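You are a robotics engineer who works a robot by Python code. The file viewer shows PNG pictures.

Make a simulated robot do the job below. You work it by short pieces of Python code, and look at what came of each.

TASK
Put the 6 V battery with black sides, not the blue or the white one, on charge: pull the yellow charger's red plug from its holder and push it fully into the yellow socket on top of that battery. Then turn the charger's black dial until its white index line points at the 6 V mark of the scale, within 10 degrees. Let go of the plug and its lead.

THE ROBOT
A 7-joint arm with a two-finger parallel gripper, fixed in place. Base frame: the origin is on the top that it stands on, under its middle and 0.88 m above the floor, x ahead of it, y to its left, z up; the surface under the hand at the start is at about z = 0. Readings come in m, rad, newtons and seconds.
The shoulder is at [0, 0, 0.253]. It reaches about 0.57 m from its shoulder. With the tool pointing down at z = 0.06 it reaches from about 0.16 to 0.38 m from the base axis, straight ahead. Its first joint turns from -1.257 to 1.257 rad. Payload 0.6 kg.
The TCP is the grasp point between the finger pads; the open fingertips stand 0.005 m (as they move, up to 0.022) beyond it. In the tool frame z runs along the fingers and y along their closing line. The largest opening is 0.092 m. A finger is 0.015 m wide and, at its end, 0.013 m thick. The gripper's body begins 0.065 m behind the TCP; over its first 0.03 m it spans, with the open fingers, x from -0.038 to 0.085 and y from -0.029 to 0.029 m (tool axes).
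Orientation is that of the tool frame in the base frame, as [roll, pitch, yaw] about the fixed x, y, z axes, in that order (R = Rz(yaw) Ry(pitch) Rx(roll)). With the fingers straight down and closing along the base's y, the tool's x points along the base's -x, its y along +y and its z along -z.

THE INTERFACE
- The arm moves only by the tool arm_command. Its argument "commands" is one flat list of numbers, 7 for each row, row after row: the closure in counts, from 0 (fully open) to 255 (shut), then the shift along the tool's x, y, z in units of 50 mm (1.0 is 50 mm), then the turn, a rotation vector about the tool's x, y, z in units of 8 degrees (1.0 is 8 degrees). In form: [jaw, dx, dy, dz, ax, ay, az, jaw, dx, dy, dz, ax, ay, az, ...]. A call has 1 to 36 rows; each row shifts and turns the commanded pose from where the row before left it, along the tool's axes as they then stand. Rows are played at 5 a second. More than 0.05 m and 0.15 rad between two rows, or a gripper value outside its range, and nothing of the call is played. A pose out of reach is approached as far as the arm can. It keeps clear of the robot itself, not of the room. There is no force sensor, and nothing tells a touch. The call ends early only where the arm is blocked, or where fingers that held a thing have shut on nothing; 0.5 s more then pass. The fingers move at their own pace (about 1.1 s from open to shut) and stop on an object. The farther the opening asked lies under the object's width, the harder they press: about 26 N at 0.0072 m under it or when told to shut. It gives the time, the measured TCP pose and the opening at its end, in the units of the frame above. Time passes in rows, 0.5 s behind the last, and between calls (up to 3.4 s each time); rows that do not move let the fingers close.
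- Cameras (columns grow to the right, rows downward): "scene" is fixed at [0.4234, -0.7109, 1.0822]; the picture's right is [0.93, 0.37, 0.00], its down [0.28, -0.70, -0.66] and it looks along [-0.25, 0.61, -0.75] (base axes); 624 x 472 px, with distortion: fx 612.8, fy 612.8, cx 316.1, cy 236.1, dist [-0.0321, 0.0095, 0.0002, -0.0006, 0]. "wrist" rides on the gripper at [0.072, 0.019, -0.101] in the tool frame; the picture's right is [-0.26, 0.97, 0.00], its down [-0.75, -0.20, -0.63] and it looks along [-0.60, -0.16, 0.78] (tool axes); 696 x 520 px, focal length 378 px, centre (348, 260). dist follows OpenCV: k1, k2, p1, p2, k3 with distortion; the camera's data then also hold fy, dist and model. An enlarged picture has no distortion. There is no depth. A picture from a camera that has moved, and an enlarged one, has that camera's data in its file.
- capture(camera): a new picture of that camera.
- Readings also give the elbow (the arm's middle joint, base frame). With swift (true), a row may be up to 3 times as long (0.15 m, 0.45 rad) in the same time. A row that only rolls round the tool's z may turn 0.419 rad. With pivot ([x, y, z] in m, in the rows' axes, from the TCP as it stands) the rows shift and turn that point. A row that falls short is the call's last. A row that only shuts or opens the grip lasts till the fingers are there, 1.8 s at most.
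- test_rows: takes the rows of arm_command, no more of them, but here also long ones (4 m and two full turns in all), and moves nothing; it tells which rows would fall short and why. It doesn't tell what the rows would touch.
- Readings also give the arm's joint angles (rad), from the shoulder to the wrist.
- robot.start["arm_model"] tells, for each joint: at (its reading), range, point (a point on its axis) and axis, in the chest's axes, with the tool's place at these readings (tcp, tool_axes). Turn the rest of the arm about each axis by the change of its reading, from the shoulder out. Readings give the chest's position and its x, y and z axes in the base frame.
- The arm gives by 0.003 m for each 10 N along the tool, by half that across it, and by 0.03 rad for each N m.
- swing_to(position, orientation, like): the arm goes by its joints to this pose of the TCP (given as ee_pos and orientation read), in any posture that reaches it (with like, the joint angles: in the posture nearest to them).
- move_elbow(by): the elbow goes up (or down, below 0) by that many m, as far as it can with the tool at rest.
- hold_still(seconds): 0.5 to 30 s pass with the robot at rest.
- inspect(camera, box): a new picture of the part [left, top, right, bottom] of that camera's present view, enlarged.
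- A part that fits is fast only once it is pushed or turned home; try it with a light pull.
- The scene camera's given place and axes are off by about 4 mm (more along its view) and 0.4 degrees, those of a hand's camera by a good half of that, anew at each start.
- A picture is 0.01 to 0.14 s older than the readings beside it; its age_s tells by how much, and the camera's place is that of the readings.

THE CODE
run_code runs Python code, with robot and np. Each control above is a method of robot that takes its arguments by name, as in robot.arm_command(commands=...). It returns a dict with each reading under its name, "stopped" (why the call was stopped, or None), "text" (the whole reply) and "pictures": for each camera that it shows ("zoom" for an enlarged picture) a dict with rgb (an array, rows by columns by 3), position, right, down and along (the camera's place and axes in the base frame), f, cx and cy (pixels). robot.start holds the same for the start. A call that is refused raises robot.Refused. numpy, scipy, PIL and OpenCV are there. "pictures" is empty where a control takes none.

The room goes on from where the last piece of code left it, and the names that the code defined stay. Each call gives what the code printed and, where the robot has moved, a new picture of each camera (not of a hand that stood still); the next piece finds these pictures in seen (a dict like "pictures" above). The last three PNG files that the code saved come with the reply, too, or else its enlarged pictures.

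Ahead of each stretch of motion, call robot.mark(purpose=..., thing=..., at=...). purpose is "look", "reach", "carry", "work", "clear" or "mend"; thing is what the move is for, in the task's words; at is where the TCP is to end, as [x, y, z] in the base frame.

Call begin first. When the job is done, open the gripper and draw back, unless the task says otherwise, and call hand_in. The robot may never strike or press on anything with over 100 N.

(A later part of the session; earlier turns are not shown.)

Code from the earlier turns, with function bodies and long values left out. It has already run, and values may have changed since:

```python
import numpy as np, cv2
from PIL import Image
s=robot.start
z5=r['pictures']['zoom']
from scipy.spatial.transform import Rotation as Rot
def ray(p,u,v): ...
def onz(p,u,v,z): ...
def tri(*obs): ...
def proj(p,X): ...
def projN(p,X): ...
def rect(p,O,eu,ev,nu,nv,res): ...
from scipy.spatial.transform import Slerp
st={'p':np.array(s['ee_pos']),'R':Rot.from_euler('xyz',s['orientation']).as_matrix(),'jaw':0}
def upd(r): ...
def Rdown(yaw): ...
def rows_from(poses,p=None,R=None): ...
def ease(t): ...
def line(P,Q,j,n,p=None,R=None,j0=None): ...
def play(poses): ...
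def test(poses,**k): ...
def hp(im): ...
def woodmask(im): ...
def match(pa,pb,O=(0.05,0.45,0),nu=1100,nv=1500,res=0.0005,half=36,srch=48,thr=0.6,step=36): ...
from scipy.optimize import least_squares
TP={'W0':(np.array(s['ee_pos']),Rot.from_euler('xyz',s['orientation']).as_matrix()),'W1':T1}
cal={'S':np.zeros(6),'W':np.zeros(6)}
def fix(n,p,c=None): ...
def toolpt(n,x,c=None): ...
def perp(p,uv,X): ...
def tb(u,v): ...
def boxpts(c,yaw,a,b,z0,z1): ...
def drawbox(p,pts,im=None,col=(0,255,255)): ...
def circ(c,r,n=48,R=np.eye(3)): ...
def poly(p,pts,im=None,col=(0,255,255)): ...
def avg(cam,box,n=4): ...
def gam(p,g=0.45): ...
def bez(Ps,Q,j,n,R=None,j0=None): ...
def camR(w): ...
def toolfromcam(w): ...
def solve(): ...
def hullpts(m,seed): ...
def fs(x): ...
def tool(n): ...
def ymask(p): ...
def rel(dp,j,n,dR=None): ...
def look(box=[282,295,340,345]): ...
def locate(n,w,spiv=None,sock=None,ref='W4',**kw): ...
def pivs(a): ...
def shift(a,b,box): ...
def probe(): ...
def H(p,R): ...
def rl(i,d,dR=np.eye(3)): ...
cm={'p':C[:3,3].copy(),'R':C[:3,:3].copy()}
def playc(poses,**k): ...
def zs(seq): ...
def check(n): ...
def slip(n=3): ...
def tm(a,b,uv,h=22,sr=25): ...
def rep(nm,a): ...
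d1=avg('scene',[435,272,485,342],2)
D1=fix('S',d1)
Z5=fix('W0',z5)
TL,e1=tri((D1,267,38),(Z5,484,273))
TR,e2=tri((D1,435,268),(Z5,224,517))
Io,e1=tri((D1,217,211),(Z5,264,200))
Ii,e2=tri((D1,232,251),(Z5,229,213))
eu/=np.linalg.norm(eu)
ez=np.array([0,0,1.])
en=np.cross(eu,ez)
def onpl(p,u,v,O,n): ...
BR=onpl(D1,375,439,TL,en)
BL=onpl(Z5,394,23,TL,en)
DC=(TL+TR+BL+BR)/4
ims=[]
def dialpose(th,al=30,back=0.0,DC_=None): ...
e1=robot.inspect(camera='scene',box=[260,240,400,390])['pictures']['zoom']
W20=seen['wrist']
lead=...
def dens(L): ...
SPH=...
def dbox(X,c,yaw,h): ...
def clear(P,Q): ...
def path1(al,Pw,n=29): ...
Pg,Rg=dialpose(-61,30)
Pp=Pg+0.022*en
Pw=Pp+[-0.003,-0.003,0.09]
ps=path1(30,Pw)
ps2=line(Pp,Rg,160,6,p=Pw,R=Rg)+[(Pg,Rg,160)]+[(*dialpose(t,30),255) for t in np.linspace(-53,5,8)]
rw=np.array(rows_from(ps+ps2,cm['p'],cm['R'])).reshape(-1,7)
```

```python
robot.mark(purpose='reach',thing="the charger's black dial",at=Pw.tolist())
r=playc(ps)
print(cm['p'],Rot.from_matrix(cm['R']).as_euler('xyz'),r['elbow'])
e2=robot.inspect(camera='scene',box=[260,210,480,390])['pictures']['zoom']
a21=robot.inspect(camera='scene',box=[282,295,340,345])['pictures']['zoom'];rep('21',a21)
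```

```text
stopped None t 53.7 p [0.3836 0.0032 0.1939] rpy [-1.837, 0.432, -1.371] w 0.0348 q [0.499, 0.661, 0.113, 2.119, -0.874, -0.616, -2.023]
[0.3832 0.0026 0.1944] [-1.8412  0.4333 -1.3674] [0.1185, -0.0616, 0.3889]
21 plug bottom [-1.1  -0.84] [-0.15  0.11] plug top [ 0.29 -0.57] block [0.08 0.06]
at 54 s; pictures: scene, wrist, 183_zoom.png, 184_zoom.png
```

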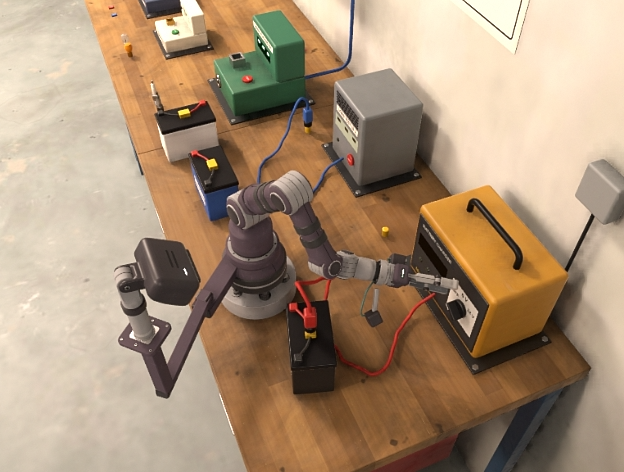

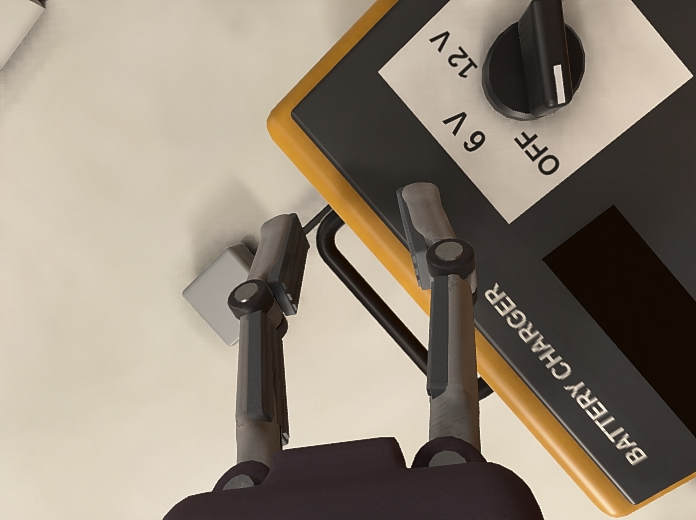

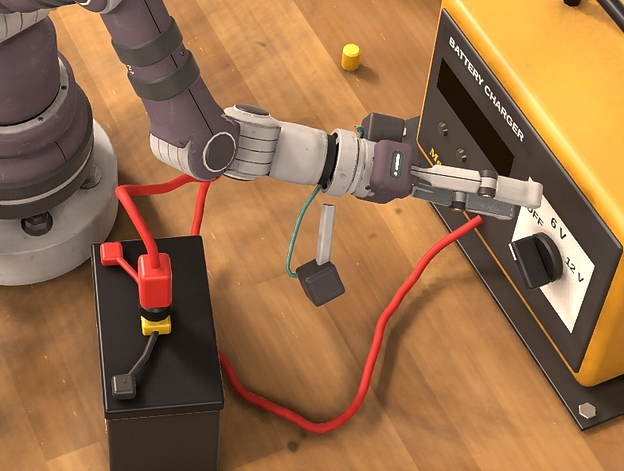

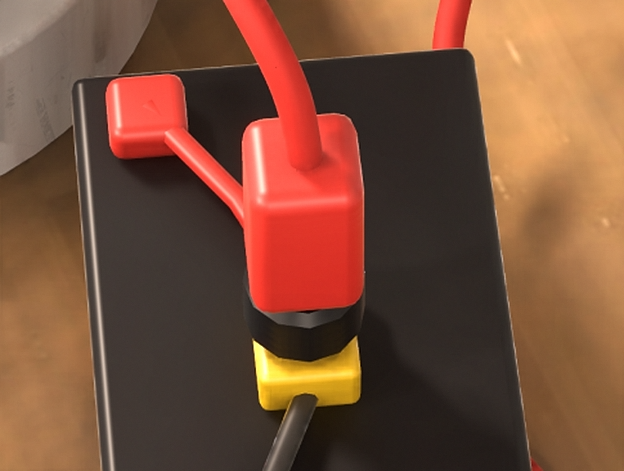

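```python
W21=seen['wrist'];TP['W21']=toolfromcam(W21)
v1=robot.inspect(camera='wrist',box=[370,0,696,244])['pictures']['zoom'];V=fix('W21',W21)
print(TP['W21'][0])
for X,uv in [(TL,(509,223)),(TR,(379,71)),(BL,(693,76)),(Io,(561,103)),(Ii,(557,66))]:
    print(proj(V,X),uv,perp(V,np.array(uv),X)*1000)
am=s['arm_model']
def fk(q):
    T=np.eye(4);pts=[]
    for i in range(7):
        a=np.array(am['axis'][i]);p=np.array(am['point'][i])+[0,0,0.253];pts.append(T[:3,:3]@p+T[:3,3])
        R=Rot.from_rotvec(a/np.linalg.norm(a)*(q[i]-am['at'][i])).as_matrix();T=T@H(p-R@p,R)
    return T@H(np.array(am['tcp'])+[0,0,0.253],np.array(am['tool_axes']).T),np.array(pts)
def ik(P,Q,q0):
    def f(q):
        T,_=fk(q);return np.r_[(T[:3,3]-P)*100,Rot.from_matrix(T[:3,:3].T@Q).as_rotvec()*30,(q-q0)*0.1]
    return least_squares(f,q0).x
q=np.array(st['r']['joint angles']);print(fk(q))
# lead: match the scene polyline with the earlier wrist polyline
E2=fix('S',e2);V20=fix('W20',W20)
ls=dens(np.array([(153,262),(148,238),(135,215),(121,193),(135,190),(160,188),(190,178)],float));LP=[]
for uv in [(345,335),(300,372),(250,376),(200,335),(174,260),(182,170),(215,85),(270,2)]:
    c=[tri((E2,*x),(V20,*uv)) for x in ls];c=[x for x in c if 0.05<x[0][2]<0.24];X,e=min(c,key=lambda t:t[1][0]);print(uv,X,e);LP.append(X)
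for z in (0.0,0.04,0.08,0.12): print(z,onz(fix('S',e1),324,103,z),onz(E2,160,188,z))
for P,Q in [(Pg+0.02*en+[0,0,0.03],Rg),(Pg+0.018*en,Rg),(Pg,Rg),dialpose(-30),dialpose(0)]:
    q=ik(P,Q,q);print(q,fk(q)[1][3:6].ravel())
```

```text
[0.3861 0.0019 0.1931]
[509.4553 227.8959] (509, 223) [0.2009 2.1602]
[378.8772  76.2014] (379, 71) [-0.0532  2.2518]
[690.5885  84.6791] (693, 76) [-0.9482  3.4126]
[561.9997 108.6213] (561, 103) [0.3491 1.9627]
[557.2328  72.169 ] (557, 66) [0.08   2.1199]
(array([[ 0.1822, -0.3389,  0.923 ,  0.3836],
       [-0.8898,  0.3426,  0.3014,  0.0032],
       [-0.4184, -0.8762, -0.2391,  0.1944],
       [ 0.    ,  0.    ,  0.    ,  1.    ]]), array([[ 0.    ,  0.    ,  0.15  ],
       [ 0.    ,  0.    ,  0.253 ],
       [ 0.0308, -0.0167,  0.298 ],
       [ 0.1192, -0.062 ,  0.3892],
       [ 0.1888, -0.0828,  0.2641],
       [ 0.2138, -0.0522,  0.2384],
       [ 0.2673, -0.0348,  0.2245]]))
(345, 335) [ 0.1711 -0.0973  0.2211] [0.0, 0.0]
(300, 372) [ 0.167  -0.1227  0.2108] [0.22, 0.22]
(250, 376) [ 0.1583 -0.1176  0.2163] [0.17, 0.17]
(200, 335) [ 0.1494 -0.1095  0.2152] [0.03, 0.03]
(174, 260) [ 0.1434 -0.1013  0.2072] [0.45, 0.45]
(182, 170) [ 0.1404 -0.0919  0.1942] [0.05, 0.05]
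(215, 85) [ 0.143  -0.0798  0.1833] [0.09, 0.09]
(270, 2) [ 0.1441 -0.0711  0.134 ] [0.1, 0.1]
0.0 [0.142  0.1023 0.    ] [0.1062 0.0597 0.    ]
0.04 [0.1524 0.0724 0.04  ] [0.118  0.0313 0.04  ]
0.08 [0.1628 0.0424 0.08  ] [0.1297 0.0029 0.08  ]
0.12 [0.1733 0.0124 0.12  ] [ 0.1415 -0.0255  0.12  ]
[ 0.4885  0.9947  0.1056  2.0008 -1.0082 -0.7175 -2.2606] [ 0.1526 -0.0784  0.3377  0.1973 -0.0855  0.2002  0.2181 -0.049   0.179 ]
[ 0.4815  1.1615  0.0992  1.9029 -1.0651 -0.7428 -2.3477] [ 0.1635 -0.0829  0.308   0.1995 -0.0858  0.1679  0.2195 -0.0476  0.149 ]
[ 0.4341  1.1609  0.1476  1.8468 -0.942  -0.7671 -2.243 ] [ 0.1676 -0.074   0.3083  0.2136 -0.0721  0.171   0.2322 -0.0349  0.149 ]
[ 0.4984  1.01    0.1973  1.7419 -0.714  -0.3113 -1.5145] [ 0.1538 -0.0786  0.3353  0.2321 -0.089   0.2141  0.2586 -0.0611  0.1869]
[ 0.612   1.1292  0.3165  1.3874 -0.729   0.2179 -0.9831] [ 0.1522 -0.0982  0.3148  0.2577 -0.1204  0.2183  0.2937 -0.0962  0.2002]
at 54 s; pictures: 186_zoom.png
```

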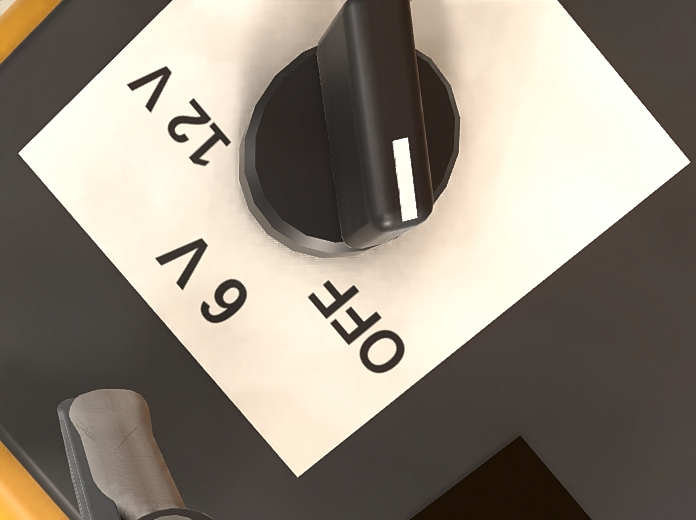

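```python
lead=np.array([[0.18,-0.128,0.13],[0.18,-0.128,0.19],[0.167,-0.1227,0.211],[0.15,-0.11,0.215],[0.14,-0.092,0.194],[0.143,-0.06,0.16],[0.15,-0.01,0.11],[0.168,0.03,0.09],[0.2,-0.04,0.005]])
def dialpose(th,al=42,back=0.0):
    th,al=np.radians(th),np.radians(al);b=np.sin(th)*eu+np.cos(th)*ez
    z=-(np.cos(al)*en+np.sin(al)*b);x=-(np.cos(al)*b-np.sin(al)*en);R=np.array([x,np.cross(z,x),z]).T
    return DC+(0.0225+back)*en-0.0145*z,R
def armclear(q):
    T,pts=fk(q);A=dens(np.vstack([pts[3:],T[:3,3]-0.08*T[:3,2]]));L=dens(lead)
    return round(np.linalg.norm(A[:,None]-L,axis=2).min(),3),round(min(dbox(X,[0.1785,-0.128,0.054],-62,[0.072,0.041,0.054]) for X in np.vstack([A,T[:3,3]+T[:3,:3]@[0.08,0.021,-0.11]])),3)
Pg,Rg=dialpose(-60.5);Pp,_=dialpose(-60.5,back=0.02)
ps=bez([cm['p'],cm['p']+[-0.004,0,-0.05],Pp+0.008*en+[0,0,0.01],Pp],Rg,160,8,R=cm['R'])
full=ps+[(Pg,Rg,160)]+[(*dialpose(t),255) for t in np.linspace(-53,3,8)]+[(*dialpose(0,back=0.025),160)]
q=np.array(st['r']['joint angles'])
for P,Q,j in full:
    q=ik(P,Q,q);print(P,q,armclear(q))
test(full,p=cm['p'],R=cm['R'])
cal['W21']=np.r_[np.array([0.3836,0.0032,0.1944])-TP['W21'][0],0,0,0]*0.75
ims=[]
RD_=np.array([eu,ez,en]).T
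for p in (D1,Z5,fix('W21',v1)):
    im=None
    for off,rr in [(0.008,0.0168),(0.0062,0.0185)]: im=poly(p,circ(DC+off*en,rr,R=RD_),im)
    ims.append(im[:471,150:500])
Image.fromarray(np.hstack(ims)).save('a.png')
```

```text
[0.3827 0.0026 0.1881] [ 0.4989  0.6839  0.1112  2.122  -0.8791 -0.6292 -2.0421] (np.float64(0.064), np.float64(0.09))
[0.3817 0.0026 0.1725] [ 0.488   0.7478  0.1128  2.1278 -0.8833 -0.6885 -2.0891] (np.float64(0.057), np.float64(0.081))
[0.3809 0.0028 0.1533] [ 0.4694  0.8286  0.1158  2.1248 -0.88   -0.7642 -2.1334] (np.float64(0.054), np.float64(0.072))
[0.381  0.0033 0.135 ] [ 0.4435  0.9024  0.1228  2.1119 -0.8529 -0.8413 -2.1467] (np.float64(0.057), np.float64(0.067))
[0.382  0.0045 0.1209] [ 0.4147  0.9528  0.1394  2.0955 -0.7869 -0.9086 -2.1143] (np.float64(0.062), np.float64(0.067))
[0.3837 0.0061 0.1117] [ 0.3922  0.9777  0.1707  2.0818 -0.6839 -0.9576 -2.0458] (np.float64(0.066), np.float64(0.068))
[0.3853 0.0076 0.1071] [ 0.3809  0.9865  0.2077  2.0732 -0.5802 -0.9849 -1.9755] (np.float64(0.071), np.float64(0.069))
[0.386  0.0083 0.1057] [ 0.3776  0.9883  0.2251  2.07   -0.5339 -0.9935 -1.9443] (np.float64(0.073), np.float64(0.07))
[0.4001 0.0225 0.1057] [ 0.3575  1.0077  0.3389  1.993  -0.3052 -0.9709 -1.7979] (np.float64(0.093), np.float64(0.088))
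[0.4006 0.022  0.1067] [ 0.3985  0.9481  0.378   1.9832 -0.2425 -0.8089 -1.6557] (np.float64(0.099), np.float64(0.089))
[0.4012 0.0214 0.1078] [ 0.4373  0.9015  0.4007  1.9495 -0.2266 -0.627  -1.5358] (np.float64(0.101), np.float64(0.089))
[0.4019 0.0206 0.1086] [ 0.4756  0.8756  0.417   1.8936 -0.2359 -0.4406 -1.4335] (np.float64(0.103), np.float64(0.089))
[0.4027 0.0198 0.1094] [ 0.5128  0.8717  0.4318  1.817  -0.2569 -0.2534 -1.3387] (np.float64(0.104), np.float64(0.09))
[0.4036 0.019  0.11  ] [ 0.5478  0.8902  0.4485  1.7209 -0.2832 -0.0672 -1.2465] (np.float64(0.104), np.float64(0.091))
[0.4045 0.0181 0.1104] [ 0.5798  0.931   0.4701  1.6058 -0.311   0.1174 -1.1542] (np.float64(0.102), np.float64(0.092))
[0.4055 0.0171 0.1106] [ 0.6079  0.994   0.5006  1.4715 -0.3368  0.3017 -1.0611] (np.float64(0.1), np.float64(0.093))
[0.4064 0.0162 0.1106] [ 0.6307  1.0792  0.5447  1.3162 -0.3564  0.4888 -0.9687] (np.float64(0.094), np.float64(0.094))
[ 0.3884 -0.0012  0.1106] [ 0.7134  0.9968  0.5113  1.4837 -0.3996  0.4055 -1.0484] (np.float64(0.088), np.float64(0.07))
every row is in reach
at 54 s; pictures: scene, wrist, a.png
```

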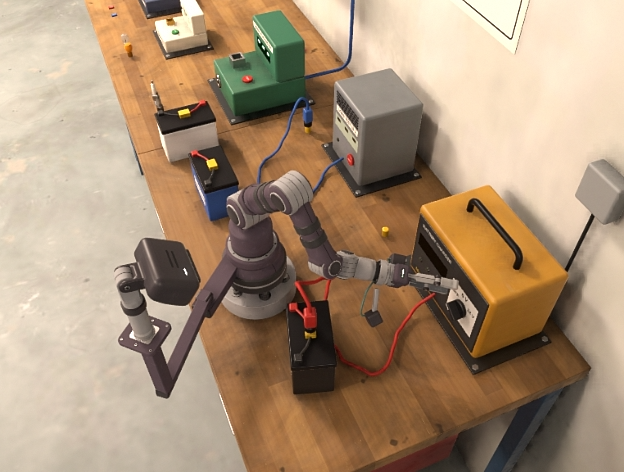

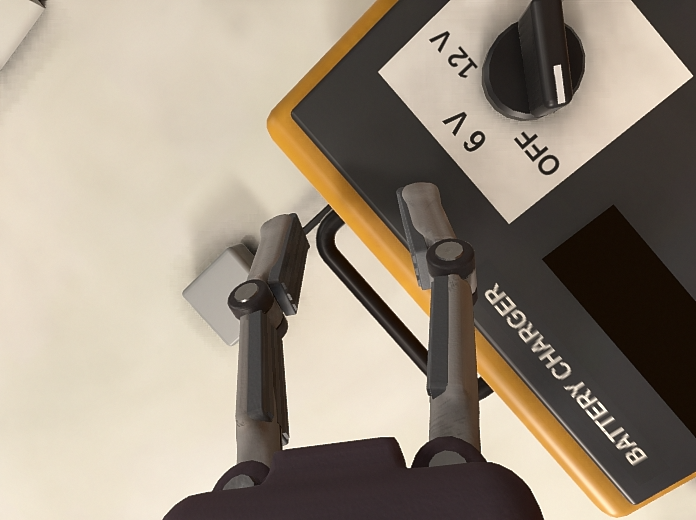

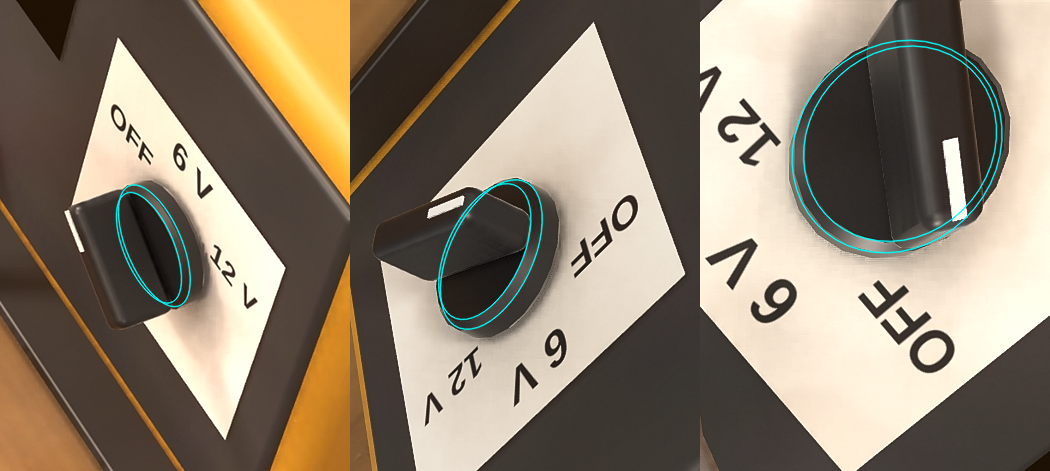

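```python
Pp,_=dialpose(-60.5,back=0.017)
ps=bez([cm['p'],cm['p']+[0.0,0.003,-0.04],Pp+0.004*en+[0,0,0.012],Pp],Rg,160,8,R=cm['R'])
sl=Slerp([0,1],Rot.from_matrix([cm['R'],Rg]))
ps=[(P,sl(ease(min(1,(i+1)/5))).as_matrix(),j) for i,(P,Q,j) in enumerate(ps)]
q=np.array(st['r']['joint angles'])
for P,Q,j in ps:
    q=ik(P,Q,q);print(armclear(q),end=' ')
robot.mark(purpose='reach',thing="the charger's black dial",at=Pp.tolist())
r=playc(ps);q=np.array(r['joint angles']);print(armclear(q),fk(q)[0],cm)
v2=robot.inspect(camera='wrist',box=[200,40,500,300])['pictures']['zoom']
d2=robot.inspect(camera='scene',box=[405,272,495,342])['pictures']['zoom']
```

```text
(np.float64(0.068), np.float64(0.092)) (np.float64(0.07), np.float64(0.085)) (np.float64(0.076), np.float64(0.077)) (np.float64(0.084), np.float64(0.071)) (np.float64(0.084), np.float64(0.07)) (np.float64(0.08), np.float64(0.071)) (np.float64(0.078), np.float64(0.073)) (np.float64(0.078), np.float64(0.073)) stopped None t 55.6 p [0.3881 0.0093 0.1058] rpy [-1.933, 0.377, -1.587] w 0.0348 q [0.297, 0.972, 0.147, 2.058, -0.525, -1.002, -1.859]
(np.float64(0.078), np.float64(0.073)) [[-0.0137 -0.349   0.937   0.3879]
 [-0.9302  0.3482  0.1161  0.0098]
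 [-0.3668 -0.8701 -0.3294  0.1054]
 [ 0.      0.      0.      1.    ]] {'p': array([0.3881, 0.0105, 0.1057]), 'R': array([[-0.0144, -0.3487,  0.9371],
       [-0.9305,  0.3477,  0.1151],
       [-0.3659, -0.8704, -0.3295]])}
at 56 s; pictures: scene, wrist, 190_zoom.png, 191_zoom.png
```

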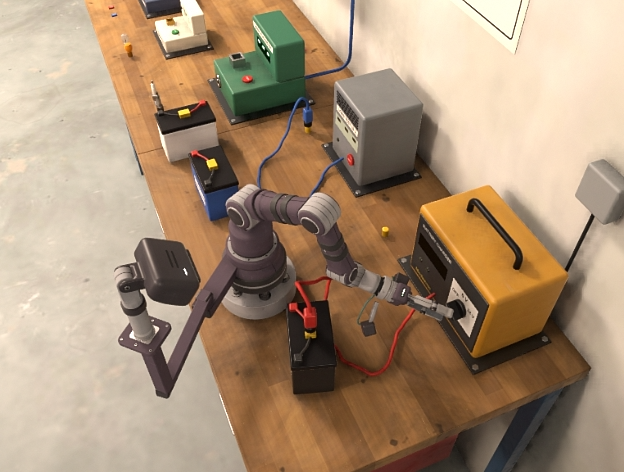

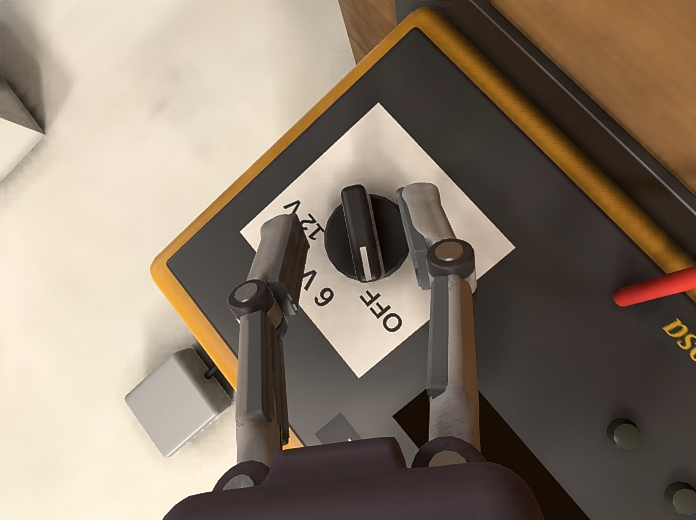

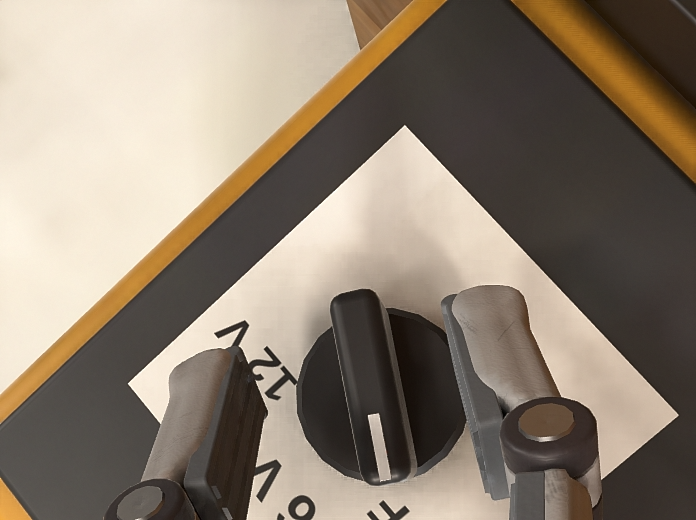

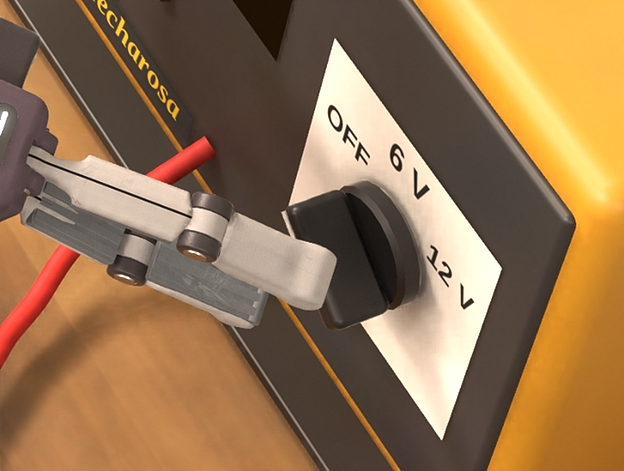

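```python
W22=seen['wrist'];TP['W22']=toolfromcam(W22);D2=fix('S',d2)
def f(x):
    c=dict(cal);c['W22']=x[:6];c['W21']=x[6:12];V=fix('W22',W22,c);V1=fix('W21',v1,c)
    C0=DC+x[12:15];h=x[15];u=Rot.from_euler('z',x[16]).apply(eu)
    tl,tr,bl,br=[C0+h*(a*u+b*ez) for a,b in [(-1,1),(1,1),(-1,-1),(1,-1)]]
    r=[x[:12]/np.tile([.0015,.0015,.0015,.004,.004,.004],2)]
    for p,uv,X,sg in [(V,(379,102),br,3),(V,(516,247),bl,3),(V,(359,378),tl,3),(V,(240,231),tr,3),(V1,(297,477),tl,3),(V1,(19,153),tr,3),(V1,(690,162),bl,3),(D1,(267,38),tl,4),(D1,(435,268),tr,4),(D1,(375,439),br,4),(Z5,(484,273),tl,8),(Z5,(224,517),tr,8),(Z5,(394,23),bl,8)]:
        r.append(perp(p,np.array(uv),X)/(sg*1e-4))
    for sg,uv,uw in [(-1,(195,254),(244,292)),(1,(122,279),(449,250))]:
        X=toolpt('W22',[0.0083,sg*x[17],x[18]],c);r.append(perp(D2,np.array(uv),X)/3e-4);r.append(perp(V,np.array(uw),X)/3e-4)
    return np.concatenate(r)
o=least_squares(f,np.r_[np.zeros(15),0.0437,0,0.027,-0.0195],x_scale=.001);print(o.x,o.cost);cal['W22']=o.x[:6]
DC2=DC+o.x[12:15];p,R=tool('W22');print(DC2,p,cm['p'])
err=(p-DC2)-(cm['p']-DC);print('hand error rel. dial (mm) eu,ez,en',err@RD_*1000,'tool',Rg.T@err*1000,np.degrees(Rot.from_matrix(R@Rg.T).as_rotvec()))
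```

```text
[-0.0007  0.001   0.0003 -0.0018  0.0012 -0.0001 -0.0015  0.0006  0.0013
  0.0003  0.0004  0.0009 -0.0001 -0.0002 -0.0003  0.0438  0.0001  0.0279
 -0.0197] 6.571069679127621
[0.4295 0.0399 0.1006] [0.3892 0.009  0.1059] [0.3881 0.0105 0.1057]
hand error rel. dial (mm) eu,ez,en [1.7467 0.5373 0.0844] tool [ 0.9896 -1.3278  0.7775] [-0.0465 -0.0086 -0.1099]
at 56 s; pictures: none, as the robot has not moved
```

```python
off=-(0.0014*eu+0.0004*ez)
Pg,Rg=dialpose(-60.5);Pg=Pg+off
robot.mark(purpose='reach',thing="the charger's black dial",at=Pg.tolist())
r=playc(line(Pg,Rg,185,4,p=cm['p'],R=cm['R'])+[(Pg,Rg,255)])
if r['stopped'] is None and 0.005<r['grip_width']<0.014:
    ps=[]
    for i in range(1,13):
        P,Q=dialpose(-60.5+61*ease(i/12));ps.append((P+off,Q,255))
    robot.mark(purpose='work',thing="turn the charger's black dial to 6 V",at=ps[-1][0].tolist())
    r=playc(ps);print(armclear(np.array(r['joint angles'])))
v3=robot.inspect(camera='wrist',box=[180,90,560,400])['pictures']['zoom']
d3=robot.inspect(camera='scene',box=[395,225,515,345])['pictures']['zoom']
```

```text
stopped None t 57.4 p [0.3993 0.0232 0.1057] rpy [-1.933, 0.378, -1.587] w 0.0101 q [0.274, 0.986, 0.244, 1.991, -0.314, -0.983, -1.714]
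stopped None t 60.2 p [0.4058 0.0173 0.1097] rpy [3.13, 0.835, -2.362] w 0.0101 q [0.56, 1.026, 0.401, 1.356, -0.463, 0.405, -0.92]
(np.float64(0.099), np.float64(0.094))
at 60 s; pictures: scene, wrist, 195_zoom.png, 196_zoom.png
```

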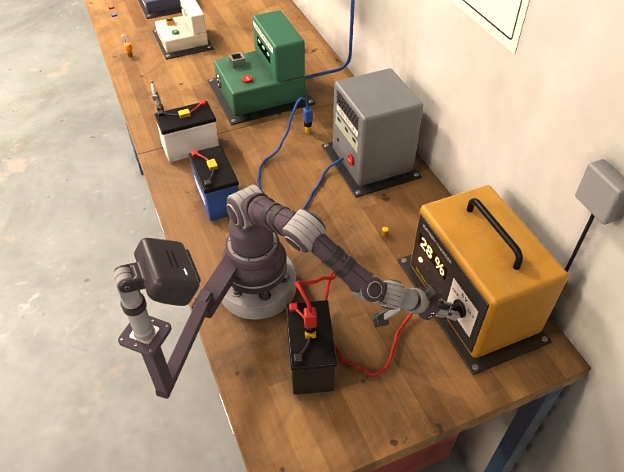

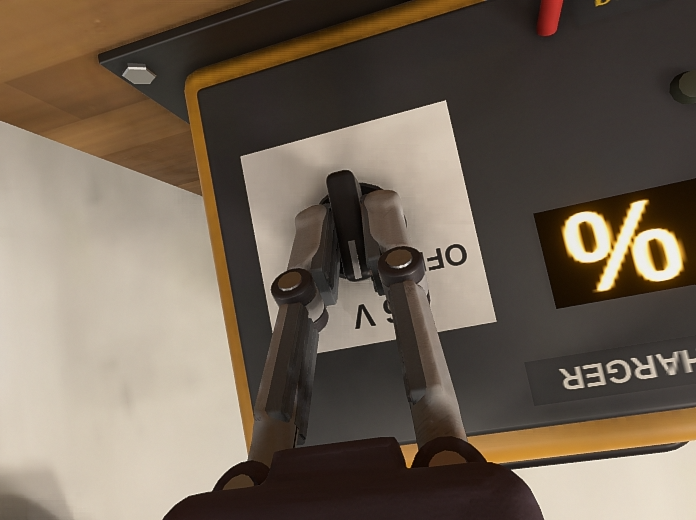

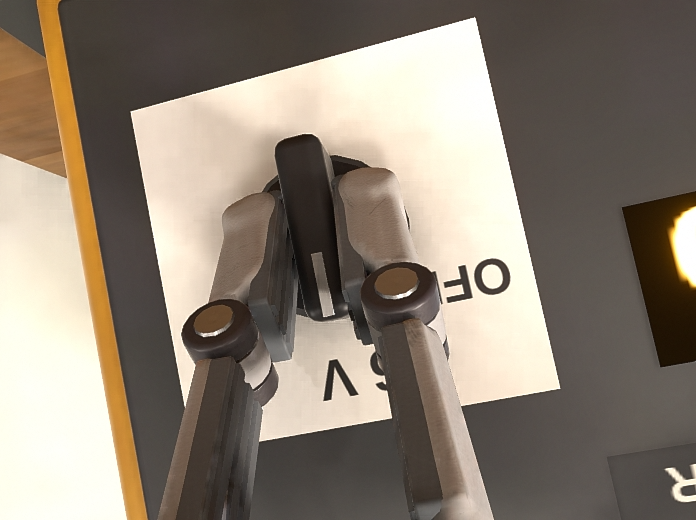

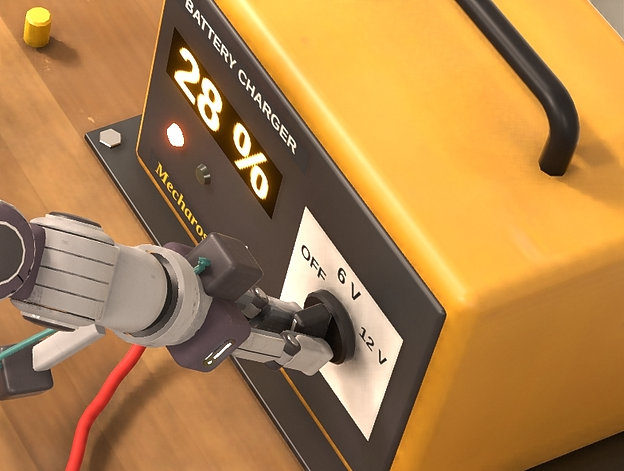

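```python
TP['W23']=toolfromcam(v3);V3=fix('W23',v3)
a,b=onpl(V3,327,315,DC+0.0273*en,en),onpl(V3,317,253,DC+0.0273*en,en);angle=np.degrees(np.arctan2((a-b)@eu,(a-b)@ez));print('index angle',angle)
P0,R0=cm['p'].copy(),cm['R'].copy();Pe=P0+0.05*en+[0,0,0.09]
ps=[(P0,R0,170)]+bez([P0,P0-0.04*R0[:,2],Pe],R0,0,8,R=R0,j0=170)
q=np.array(st['r']['joint angles']);cl=[]
for P,Q,j in ps:
    q=ik(P,Q,q);cl.append(armclear(q))
print(np.min(cl,0));test(ps,p=cm['p'],R=cm['R'])
if abs(angle)<4 and np.min(cl)>0.06:
    robot.mark(purpose='clear',thing="let go of the black dial",at=Pe.tolist())
    r=playc(ps)
    d4=robot.inspect(camera='scene',box=[405,228,495,342])['pictures']['zoom']
    a24=robot.inspect(camera='scene',box=[282,295,340,345])['pictures']['zoom'];rep('24',a24)
    im=np.hstack([rect(fix('S',d4),DC+o_*en-0.047*eu+0.047*ez,eu,-ez,471,471,0.0002) for o_ in (0,0.0273)])
    for x in (235,471+235): cv2.line(im,(x,0),(x,60),(0,255,255));cv2.line(im,(x,400),(x,470),(0,255,255))
    Image.fromarray(im).save('a.png');Image.fromarray(np.hstack([d4['rgb'],a24['rgb']])).save('b.png')
```

```text
index angle 2.418957038376349
[0.099 0.084]
every row is in reach
stopped None t 62.8 p [ 0.3711 -0.0183  0.2022] rpy [3.133, 0.831, -2.365] w 0.0922 q [0.789, 0.689, 0.463, 1.471, -0.627, 0.632, -0.766]
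24 plug bottom [-1.1  -0.84] [-0.15  0.11] plug top [ 0.28 -0.56] block [0.08 0.06]
at 63 s; pictures: scene, wrist, a.png, b.png
```

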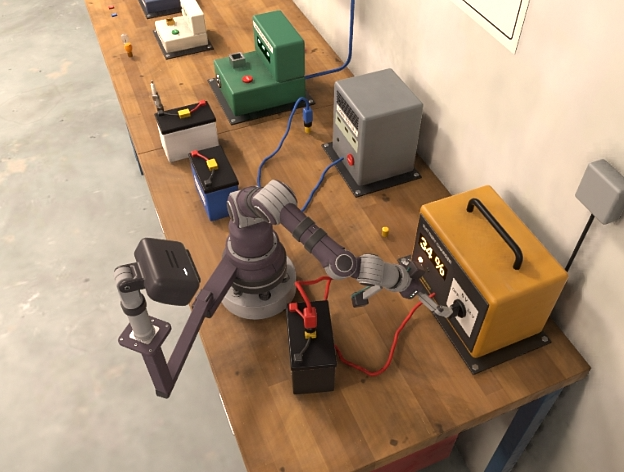

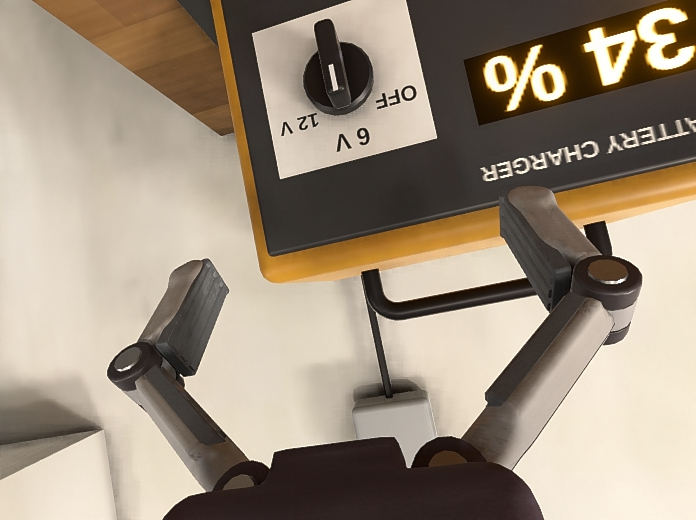

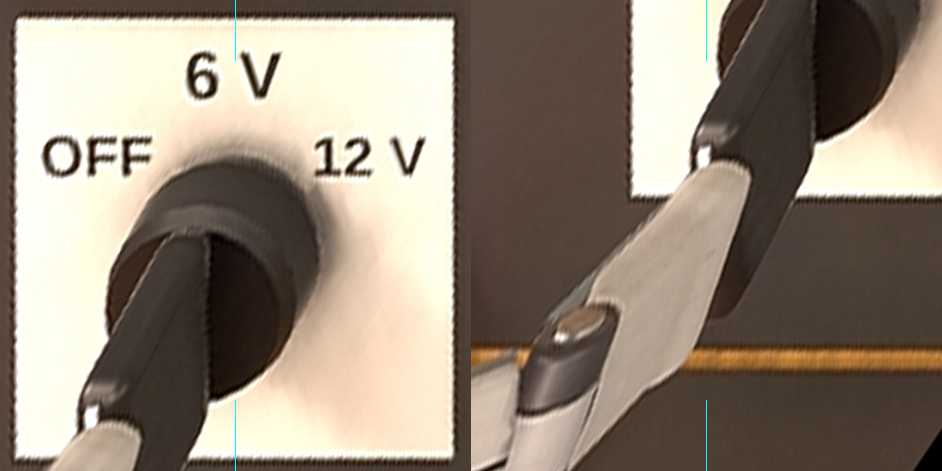

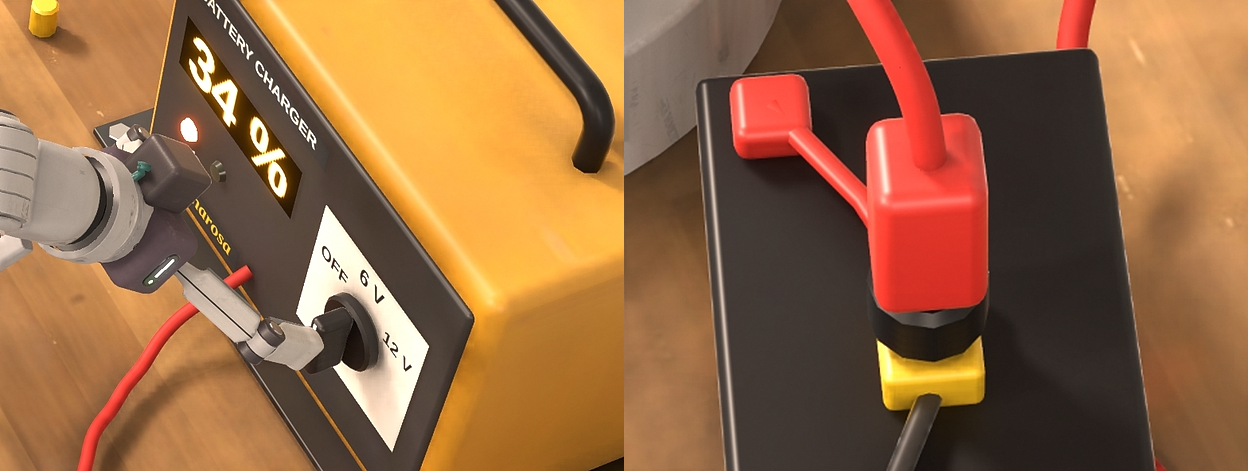

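Request:
hand_in()

```text
Handed in.
```

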